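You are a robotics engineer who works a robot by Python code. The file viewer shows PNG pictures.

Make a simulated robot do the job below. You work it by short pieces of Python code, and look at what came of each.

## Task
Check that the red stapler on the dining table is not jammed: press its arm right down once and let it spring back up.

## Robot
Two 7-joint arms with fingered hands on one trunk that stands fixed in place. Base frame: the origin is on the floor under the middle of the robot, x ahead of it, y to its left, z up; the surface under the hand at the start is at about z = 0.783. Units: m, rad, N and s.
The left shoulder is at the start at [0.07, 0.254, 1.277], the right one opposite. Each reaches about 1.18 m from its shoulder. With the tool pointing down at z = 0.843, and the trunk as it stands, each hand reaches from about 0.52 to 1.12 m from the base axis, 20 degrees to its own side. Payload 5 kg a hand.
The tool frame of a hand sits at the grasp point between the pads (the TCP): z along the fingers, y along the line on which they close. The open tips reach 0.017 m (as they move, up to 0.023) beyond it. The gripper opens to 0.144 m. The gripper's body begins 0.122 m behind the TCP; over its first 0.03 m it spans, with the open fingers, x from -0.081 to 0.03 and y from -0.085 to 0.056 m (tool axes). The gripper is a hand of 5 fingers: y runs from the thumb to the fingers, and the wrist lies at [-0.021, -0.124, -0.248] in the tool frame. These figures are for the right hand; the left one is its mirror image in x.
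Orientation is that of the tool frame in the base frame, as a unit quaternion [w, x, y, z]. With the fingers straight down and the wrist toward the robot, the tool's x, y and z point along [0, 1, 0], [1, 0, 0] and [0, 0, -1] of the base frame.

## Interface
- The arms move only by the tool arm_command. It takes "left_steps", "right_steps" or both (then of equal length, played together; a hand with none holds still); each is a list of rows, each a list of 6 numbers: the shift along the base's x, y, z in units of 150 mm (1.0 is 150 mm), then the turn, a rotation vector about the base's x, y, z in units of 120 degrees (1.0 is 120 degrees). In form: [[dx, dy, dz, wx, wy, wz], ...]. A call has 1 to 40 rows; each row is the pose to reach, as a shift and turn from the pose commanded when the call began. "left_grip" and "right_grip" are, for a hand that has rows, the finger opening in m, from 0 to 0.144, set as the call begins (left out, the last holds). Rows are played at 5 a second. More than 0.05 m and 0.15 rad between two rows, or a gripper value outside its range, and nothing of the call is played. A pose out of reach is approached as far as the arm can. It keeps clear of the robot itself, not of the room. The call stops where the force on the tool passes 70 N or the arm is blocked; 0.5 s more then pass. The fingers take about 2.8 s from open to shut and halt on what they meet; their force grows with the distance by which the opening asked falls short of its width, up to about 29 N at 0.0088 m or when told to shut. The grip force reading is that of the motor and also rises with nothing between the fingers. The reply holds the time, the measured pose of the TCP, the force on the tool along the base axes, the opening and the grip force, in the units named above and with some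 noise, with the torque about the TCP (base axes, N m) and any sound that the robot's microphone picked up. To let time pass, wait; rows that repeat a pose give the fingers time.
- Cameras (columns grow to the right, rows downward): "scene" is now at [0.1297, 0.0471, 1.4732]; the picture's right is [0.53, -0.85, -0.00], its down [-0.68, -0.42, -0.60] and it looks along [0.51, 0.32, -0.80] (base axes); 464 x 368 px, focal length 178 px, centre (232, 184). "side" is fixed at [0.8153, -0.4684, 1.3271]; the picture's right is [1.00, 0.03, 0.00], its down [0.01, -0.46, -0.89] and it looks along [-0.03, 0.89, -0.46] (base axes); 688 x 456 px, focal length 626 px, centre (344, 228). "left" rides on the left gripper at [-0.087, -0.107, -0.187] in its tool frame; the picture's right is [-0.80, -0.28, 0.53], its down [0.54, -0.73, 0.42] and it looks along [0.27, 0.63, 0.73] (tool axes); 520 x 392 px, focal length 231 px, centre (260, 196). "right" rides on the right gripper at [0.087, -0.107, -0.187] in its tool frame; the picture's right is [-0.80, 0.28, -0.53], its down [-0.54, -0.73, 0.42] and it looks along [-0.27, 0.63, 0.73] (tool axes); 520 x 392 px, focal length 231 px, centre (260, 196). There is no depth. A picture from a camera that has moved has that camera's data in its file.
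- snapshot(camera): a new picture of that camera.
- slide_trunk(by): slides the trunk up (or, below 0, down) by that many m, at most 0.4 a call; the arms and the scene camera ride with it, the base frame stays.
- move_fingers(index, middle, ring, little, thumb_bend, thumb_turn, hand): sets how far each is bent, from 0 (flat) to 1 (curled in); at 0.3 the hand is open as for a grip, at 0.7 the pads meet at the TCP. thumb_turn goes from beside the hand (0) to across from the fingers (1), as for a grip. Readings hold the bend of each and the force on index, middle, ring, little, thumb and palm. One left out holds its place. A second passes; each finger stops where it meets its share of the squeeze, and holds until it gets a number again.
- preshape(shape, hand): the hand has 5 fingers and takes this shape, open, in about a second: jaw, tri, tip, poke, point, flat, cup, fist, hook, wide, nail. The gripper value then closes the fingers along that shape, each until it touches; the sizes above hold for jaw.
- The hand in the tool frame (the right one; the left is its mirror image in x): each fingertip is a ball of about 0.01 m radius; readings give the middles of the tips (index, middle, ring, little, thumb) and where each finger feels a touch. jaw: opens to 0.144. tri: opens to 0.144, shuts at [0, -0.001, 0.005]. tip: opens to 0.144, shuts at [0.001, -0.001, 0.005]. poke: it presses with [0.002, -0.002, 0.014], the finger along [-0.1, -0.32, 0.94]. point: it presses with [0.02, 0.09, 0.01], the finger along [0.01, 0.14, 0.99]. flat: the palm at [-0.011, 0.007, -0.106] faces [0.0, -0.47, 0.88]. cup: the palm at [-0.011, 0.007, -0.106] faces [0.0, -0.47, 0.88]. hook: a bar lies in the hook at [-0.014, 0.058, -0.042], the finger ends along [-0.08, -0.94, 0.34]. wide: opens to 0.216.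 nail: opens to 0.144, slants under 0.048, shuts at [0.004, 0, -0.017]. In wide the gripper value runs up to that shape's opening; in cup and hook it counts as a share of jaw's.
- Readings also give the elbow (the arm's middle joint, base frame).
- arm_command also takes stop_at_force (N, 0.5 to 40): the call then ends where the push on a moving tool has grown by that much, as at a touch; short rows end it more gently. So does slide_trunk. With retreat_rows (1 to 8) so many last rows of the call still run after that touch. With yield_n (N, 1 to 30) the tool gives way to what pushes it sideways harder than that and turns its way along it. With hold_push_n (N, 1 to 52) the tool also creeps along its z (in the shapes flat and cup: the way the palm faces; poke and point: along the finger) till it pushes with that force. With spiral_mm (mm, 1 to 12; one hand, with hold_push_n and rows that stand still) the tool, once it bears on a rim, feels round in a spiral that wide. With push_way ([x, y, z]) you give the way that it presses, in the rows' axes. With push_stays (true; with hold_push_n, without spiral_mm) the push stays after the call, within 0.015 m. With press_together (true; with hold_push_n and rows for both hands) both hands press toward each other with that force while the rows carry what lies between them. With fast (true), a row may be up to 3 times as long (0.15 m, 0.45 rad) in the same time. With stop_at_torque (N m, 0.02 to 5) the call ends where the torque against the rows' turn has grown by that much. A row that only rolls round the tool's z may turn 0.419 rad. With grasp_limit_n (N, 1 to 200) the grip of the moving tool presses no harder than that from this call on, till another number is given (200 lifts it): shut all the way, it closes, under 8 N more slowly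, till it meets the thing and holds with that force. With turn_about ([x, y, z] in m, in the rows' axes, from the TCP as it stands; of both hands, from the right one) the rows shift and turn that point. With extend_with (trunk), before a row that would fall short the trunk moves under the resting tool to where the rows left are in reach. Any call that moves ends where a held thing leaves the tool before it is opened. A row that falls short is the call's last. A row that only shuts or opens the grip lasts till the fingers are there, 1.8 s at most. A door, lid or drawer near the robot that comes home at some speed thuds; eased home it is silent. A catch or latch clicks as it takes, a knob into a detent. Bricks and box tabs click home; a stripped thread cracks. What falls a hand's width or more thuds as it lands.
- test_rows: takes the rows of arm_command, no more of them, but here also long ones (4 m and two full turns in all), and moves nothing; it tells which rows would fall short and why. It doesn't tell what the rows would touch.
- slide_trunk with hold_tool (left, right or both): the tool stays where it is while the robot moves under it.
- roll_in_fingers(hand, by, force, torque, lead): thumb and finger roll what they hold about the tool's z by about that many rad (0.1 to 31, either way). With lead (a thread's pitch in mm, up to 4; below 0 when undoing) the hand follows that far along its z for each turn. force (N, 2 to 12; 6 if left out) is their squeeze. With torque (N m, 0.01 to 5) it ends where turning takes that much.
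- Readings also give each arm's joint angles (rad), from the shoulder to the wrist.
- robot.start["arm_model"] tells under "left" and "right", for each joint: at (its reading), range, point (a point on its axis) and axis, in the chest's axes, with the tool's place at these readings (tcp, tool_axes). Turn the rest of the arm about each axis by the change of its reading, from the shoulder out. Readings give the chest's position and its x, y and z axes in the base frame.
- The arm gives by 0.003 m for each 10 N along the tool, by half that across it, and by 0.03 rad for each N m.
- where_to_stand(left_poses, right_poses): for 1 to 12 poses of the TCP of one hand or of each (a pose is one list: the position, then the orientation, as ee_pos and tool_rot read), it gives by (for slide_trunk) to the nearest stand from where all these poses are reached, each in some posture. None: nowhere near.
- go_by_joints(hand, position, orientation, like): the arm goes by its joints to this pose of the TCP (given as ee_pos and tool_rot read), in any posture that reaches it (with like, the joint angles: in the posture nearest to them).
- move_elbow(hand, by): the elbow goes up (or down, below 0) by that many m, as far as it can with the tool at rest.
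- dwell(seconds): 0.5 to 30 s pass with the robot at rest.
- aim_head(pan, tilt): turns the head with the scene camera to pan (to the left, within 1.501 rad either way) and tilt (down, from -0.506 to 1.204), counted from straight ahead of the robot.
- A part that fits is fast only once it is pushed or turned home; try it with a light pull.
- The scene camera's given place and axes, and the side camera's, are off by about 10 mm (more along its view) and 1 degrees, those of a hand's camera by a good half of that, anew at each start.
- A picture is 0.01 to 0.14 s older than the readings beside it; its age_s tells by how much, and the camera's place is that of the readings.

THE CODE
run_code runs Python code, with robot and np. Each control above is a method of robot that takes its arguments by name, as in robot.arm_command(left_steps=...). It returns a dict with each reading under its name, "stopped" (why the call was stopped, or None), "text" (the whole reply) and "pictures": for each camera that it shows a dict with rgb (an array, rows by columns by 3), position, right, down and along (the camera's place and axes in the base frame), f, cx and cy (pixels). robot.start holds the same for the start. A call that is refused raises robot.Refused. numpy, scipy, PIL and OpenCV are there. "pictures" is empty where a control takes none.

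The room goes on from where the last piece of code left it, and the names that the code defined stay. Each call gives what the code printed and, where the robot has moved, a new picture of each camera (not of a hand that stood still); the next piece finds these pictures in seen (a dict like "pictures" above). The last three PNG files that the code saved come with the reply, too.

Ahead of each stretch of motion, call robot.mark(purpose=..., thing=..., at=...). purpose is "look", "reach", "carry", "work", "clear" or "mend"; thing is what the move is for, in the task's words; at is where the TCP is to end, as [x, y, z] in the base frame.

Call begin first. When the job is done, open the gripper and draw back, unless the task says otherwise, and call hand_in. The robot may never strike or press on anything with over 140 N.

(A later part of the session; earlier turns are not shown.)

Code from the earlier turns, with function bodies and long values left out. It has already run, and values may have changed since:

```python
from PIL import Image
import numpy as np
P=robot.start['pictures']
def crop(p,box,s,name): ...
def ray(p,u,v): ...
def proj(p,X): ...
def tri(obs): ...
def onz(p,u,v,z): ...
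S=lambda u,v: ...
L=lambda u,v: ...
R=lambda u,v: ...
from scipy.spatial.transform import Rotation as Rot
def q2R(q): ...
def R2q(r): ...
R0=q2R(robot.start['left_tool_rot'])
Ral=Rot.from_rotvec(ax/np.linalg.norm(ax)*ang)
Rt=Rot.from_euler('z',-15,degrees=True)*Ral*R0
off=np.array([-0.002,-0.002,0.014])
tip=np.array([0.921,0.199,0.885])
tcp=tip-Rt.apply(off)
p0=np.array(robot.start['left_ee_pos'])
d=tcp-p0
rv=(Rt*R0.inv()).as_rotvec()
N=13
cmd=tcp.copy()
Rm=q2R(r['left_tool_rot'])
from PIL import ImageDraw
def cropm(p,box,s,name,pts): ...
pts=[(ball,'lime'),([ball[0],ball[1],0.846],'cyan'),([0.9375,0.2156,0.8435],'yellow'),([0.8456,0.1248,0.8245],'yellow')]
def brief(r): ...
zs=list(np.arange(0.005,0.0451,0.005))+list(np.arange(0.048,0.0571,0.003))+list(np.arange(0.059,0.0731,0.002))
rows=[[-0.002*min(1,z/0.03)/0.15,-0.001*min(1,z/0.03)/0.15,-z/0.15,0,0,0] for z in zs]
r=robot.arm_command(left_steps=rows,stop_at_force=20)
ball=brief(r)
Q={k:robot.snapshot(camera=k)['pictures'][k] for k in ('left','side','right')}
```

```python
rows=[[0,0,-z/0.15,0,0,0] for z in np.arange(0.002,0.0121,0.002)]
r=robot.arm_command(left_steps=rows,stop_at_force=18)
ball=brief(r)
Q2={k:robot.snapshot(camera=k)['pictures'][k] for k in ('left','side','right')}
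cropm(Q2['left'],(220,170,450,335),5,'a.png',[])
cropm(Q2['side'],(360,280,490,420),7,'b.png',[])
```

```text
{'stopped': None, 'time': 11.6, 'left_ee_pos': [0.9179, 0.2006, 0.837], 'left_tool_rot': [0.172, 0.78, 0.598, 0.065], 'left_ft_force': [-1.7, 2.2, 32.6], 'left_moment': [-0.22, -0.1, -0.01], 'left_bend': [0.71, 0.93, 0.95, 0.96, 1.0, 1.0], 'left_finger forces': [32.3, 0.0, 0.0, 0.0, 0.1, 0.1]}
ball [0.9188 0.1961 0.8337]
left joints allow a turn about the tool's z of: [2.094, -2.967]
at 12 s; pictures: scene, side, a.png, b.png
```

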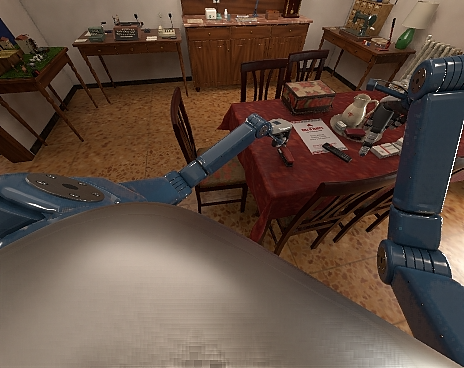

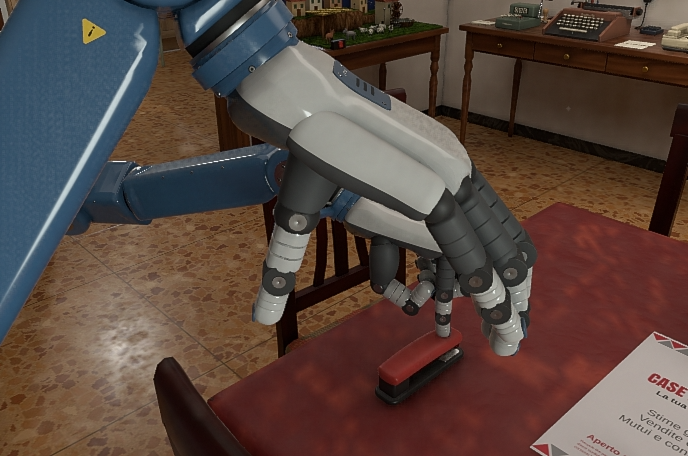

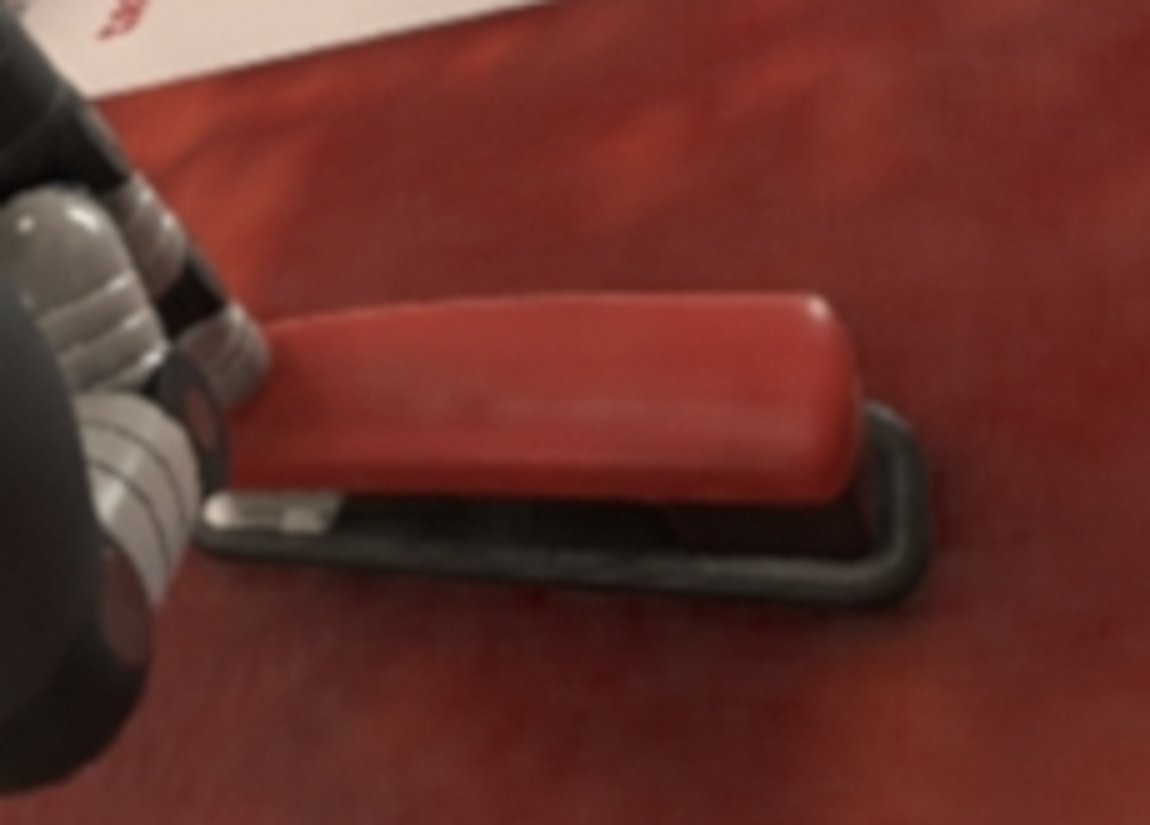

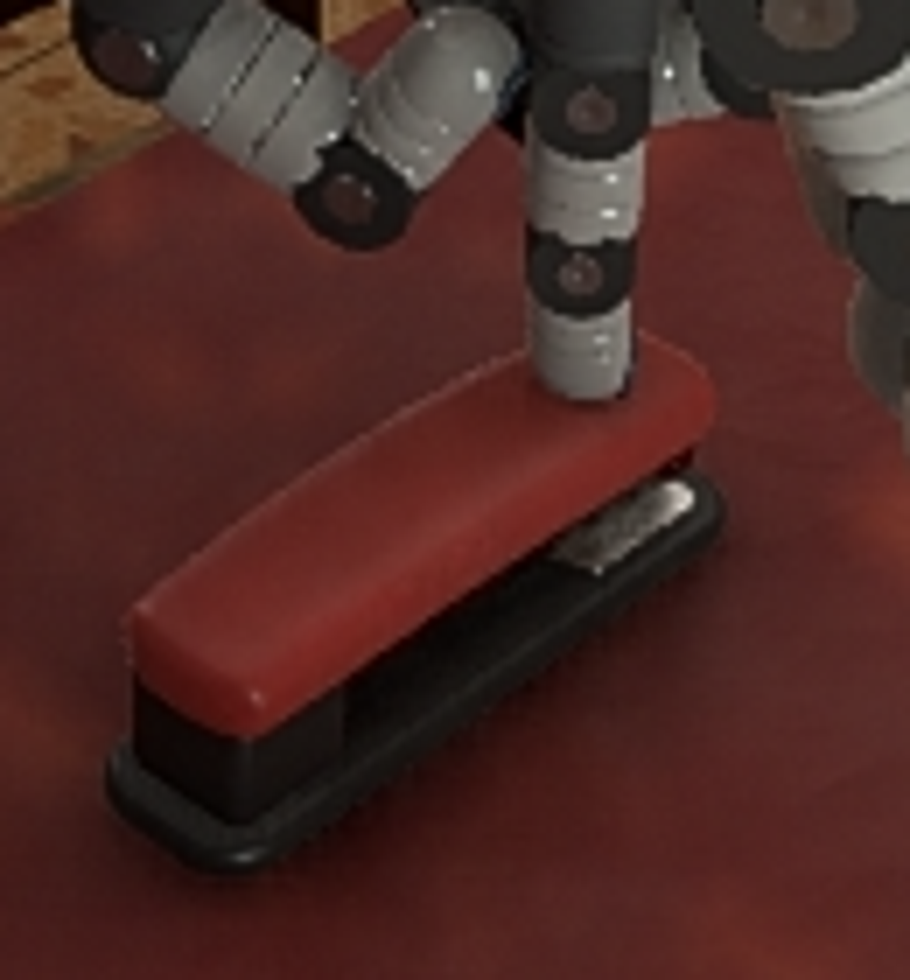

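```python
cmd=cmd+np.array([-0.002,-0.001,-0.073-0.012])
robot.mark(purpose='clear',thing="red stapler's arm",at=(cmd+[0,0,0.13]).tolist())
zs=[0.008,0.017,0.026,0.035,0.045,0.058,0.078,0.104,0.13]
r=robot.arm_command(left_steps=[[0,0,z/0.15,0,0,0] for z in zs])
cmd=cmd+[0,0,0.13]
ball=brief(r)
Q3={k:robot.snapshot(camera=k)['pictures'][k] for k in ('left','side','right')}
a=np.hstack([np.asarray(p['side']['rgb'])[300:420,360:480] for p in (P,Q2,Q3)]).astype(np.uint8)
Image.fromarray(a).resize((1440,480),Image.BICUBIC).save('a.png')
```

```text
{'stopped': None, 'time': 13.8, 'left_ee_pos': [0.9165, 0.2006, 0.9446], 'left_tool_rot': [0.16, 0.781, 0.6, 0.059], 'left_ft_force': [0.0, 0.7, -0.1], 'left_moment': [-0.04, -0.02, 0.0], 'left_bend': [0.71, 0.93, 0.95, 0.96, 1.0, 1.0], 'left_finger forces': [0.0, 0.1, 0.0, 0.0, 0.0, 0.0]}
ball [0.9159 0.1955 0.9407]
left joints allow a turn about the tool's z of: [2.967, -3.491]
at 14 s; pictures: scene, left, side, a.png
```

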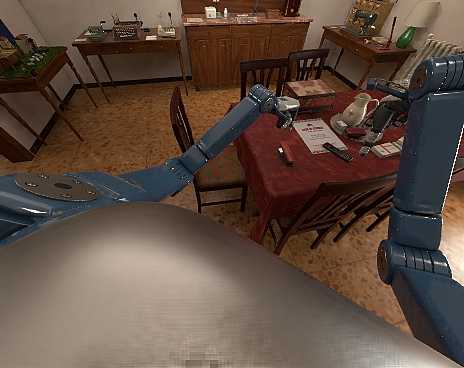

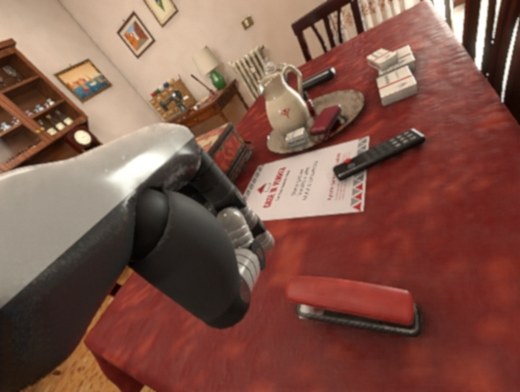

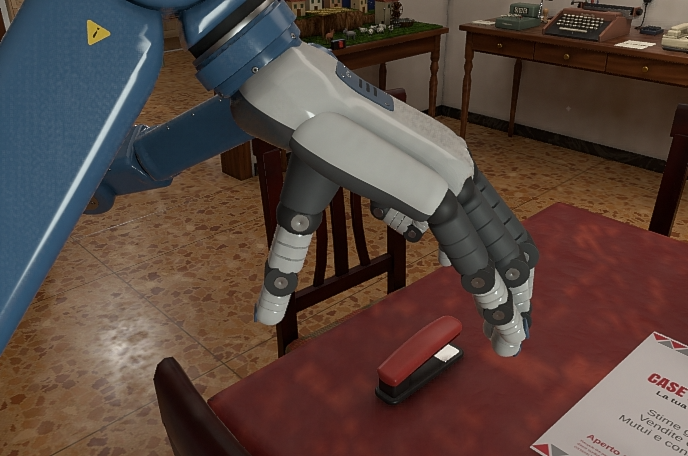

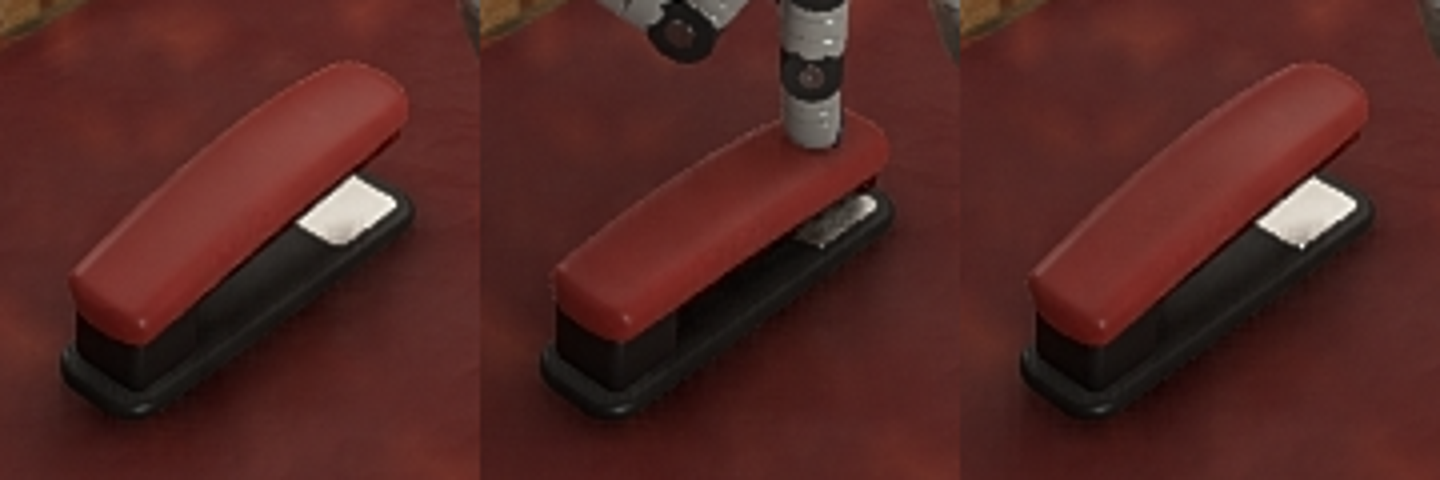

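```python
d=np.array([-0.11,0.10,0.09])
robot.mark(purpose='clear',thing='red stapler',at=(cmd+d).tolist())
rows=[]
for t in np.linspace(1/8,1,8):
    s=3*t*t-2*t**3
    rows.append([*(d*s/0.15),0,0,0])
r=robot.arm_command(left_steps=rows,left_grip=0.144)
print(r['text'])
```

```text
time: 15.9
left_ee_pos: [0.8072, 0.3005, 1.0344]
left_tool_rot: [0.16, 0.781, 0.601, 0.059]
left_ft_force: [0.1, 0.2, 0.1]
left_moment: [0.01, 0.02, 0.0]
left_gripper_width: 0.0001
left_finger_force: 0.0
left_shape: poke
left_bend: [0.71, 0.93, 0.95, 0.96, 1.0, 1.0]
left_finger forces: [0.1, 0.0, 0.0, 0.0, 0.0, 0.1]
left_fingertips: [[-0.0047, -0.0006, 0.0044], [0.0135, -0.0055, -0.0667], [0.0359, -0.0097, -0.0786], [0.0525, -0.0128, -0.0873], [-0.0073, -0.0039, -0.0577]]
left_joint angles: [0.564, 0.675, -0.225, 1.934, 0.785, -1.253, 0.255]
left_elbow: [0.2984, 0.5397, 0.9835]
right_ee_pos: [0.8266, -0.0955, 1.0677]
right_tool_rot: [0.0, 0.707, 0.707, -0.002]
right_ft_force: [1.0, 0.4, -0.1]
right_moment: [-0.01, -0.02, -0.02]
right_gripper_width: 0.1435
right_finger_force: 0.1
right_shape: jaw
right_bend: [0.3, 0.3, 0.3, 0.3, 0.3, 0.97]
right_finger forces: [0.1, 0.0, 0.0, 0.0, 0.1, 0.1]
right_fingertips: [[0.0093, 0.0808, 0.0055], [-0.0165, 0.0826, 0.0057], [-0.0392, 0.0828, -0.0005], [-0.0611, 0.0796, -0.0256], [0.0003, -0.0824, 0.0032]]
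right_joint angles: [0.873, 0.084, -0.377, 1.719, 0.166, -1.894, 0.407]
right_elbow: [0.4512, -0.2781, 1.0005]
left joints allow a turn about the tool's z of: [3.316, -1.222]
trunk travel left (down, up): [-0.375, 0.565]
chest position: [0.0075, 0.0011, 1.2758]
chest axes: [[1.0, -0.0001, -0.0059], [0.0001, 1.0, -0.0014], [0.0059, 0.0014, 1.0]]
head pan, tilt: [0.56, 0.918]
at 16 s; pictures: scene, left, side
```

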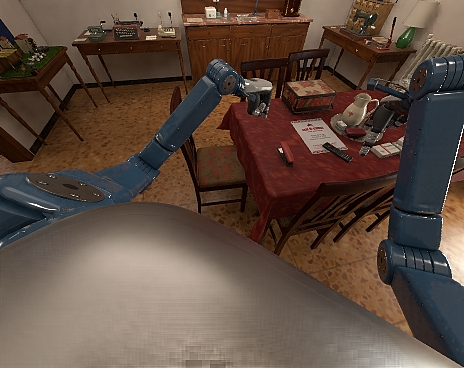

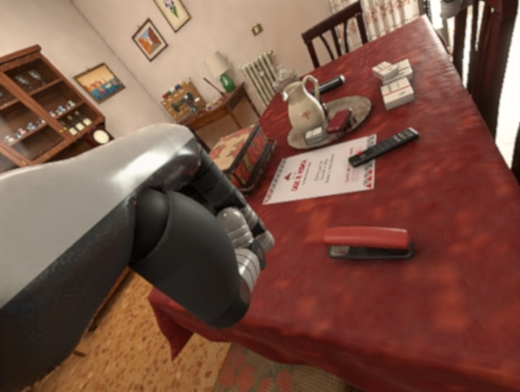

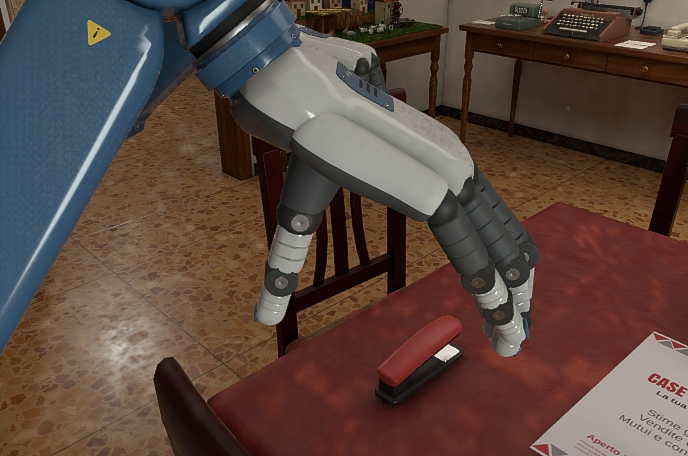

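```python
robot.mark(purpose='clear',thing='red stapler',at=r['left_ee_pos'])
r=robot.preshape(shape='jaw',hand='left')
print(r['left_shape'],r['left_gripper_width'],r['left_bend'],r['left_ft_force'])
```

```text
jaw 0.1296 [0.32, 0.36, 0.33, 0.4, 0.34, 0.98] [0.5, -0.1, -0.4]
at 17 s; pictures: scene, left, side
```

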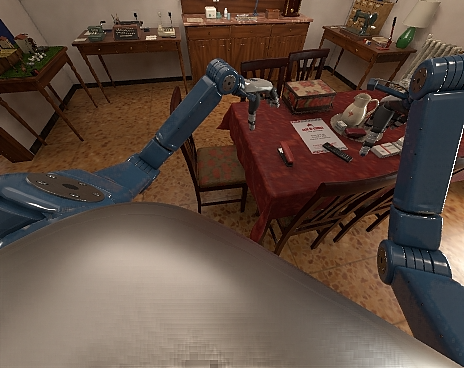

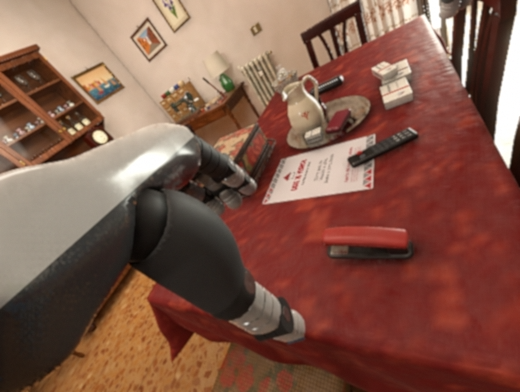

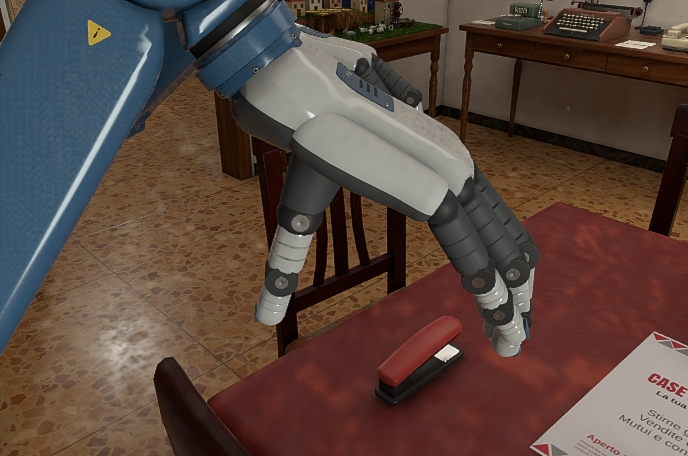

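Request:
hand_in()

```text
Handed in.
```

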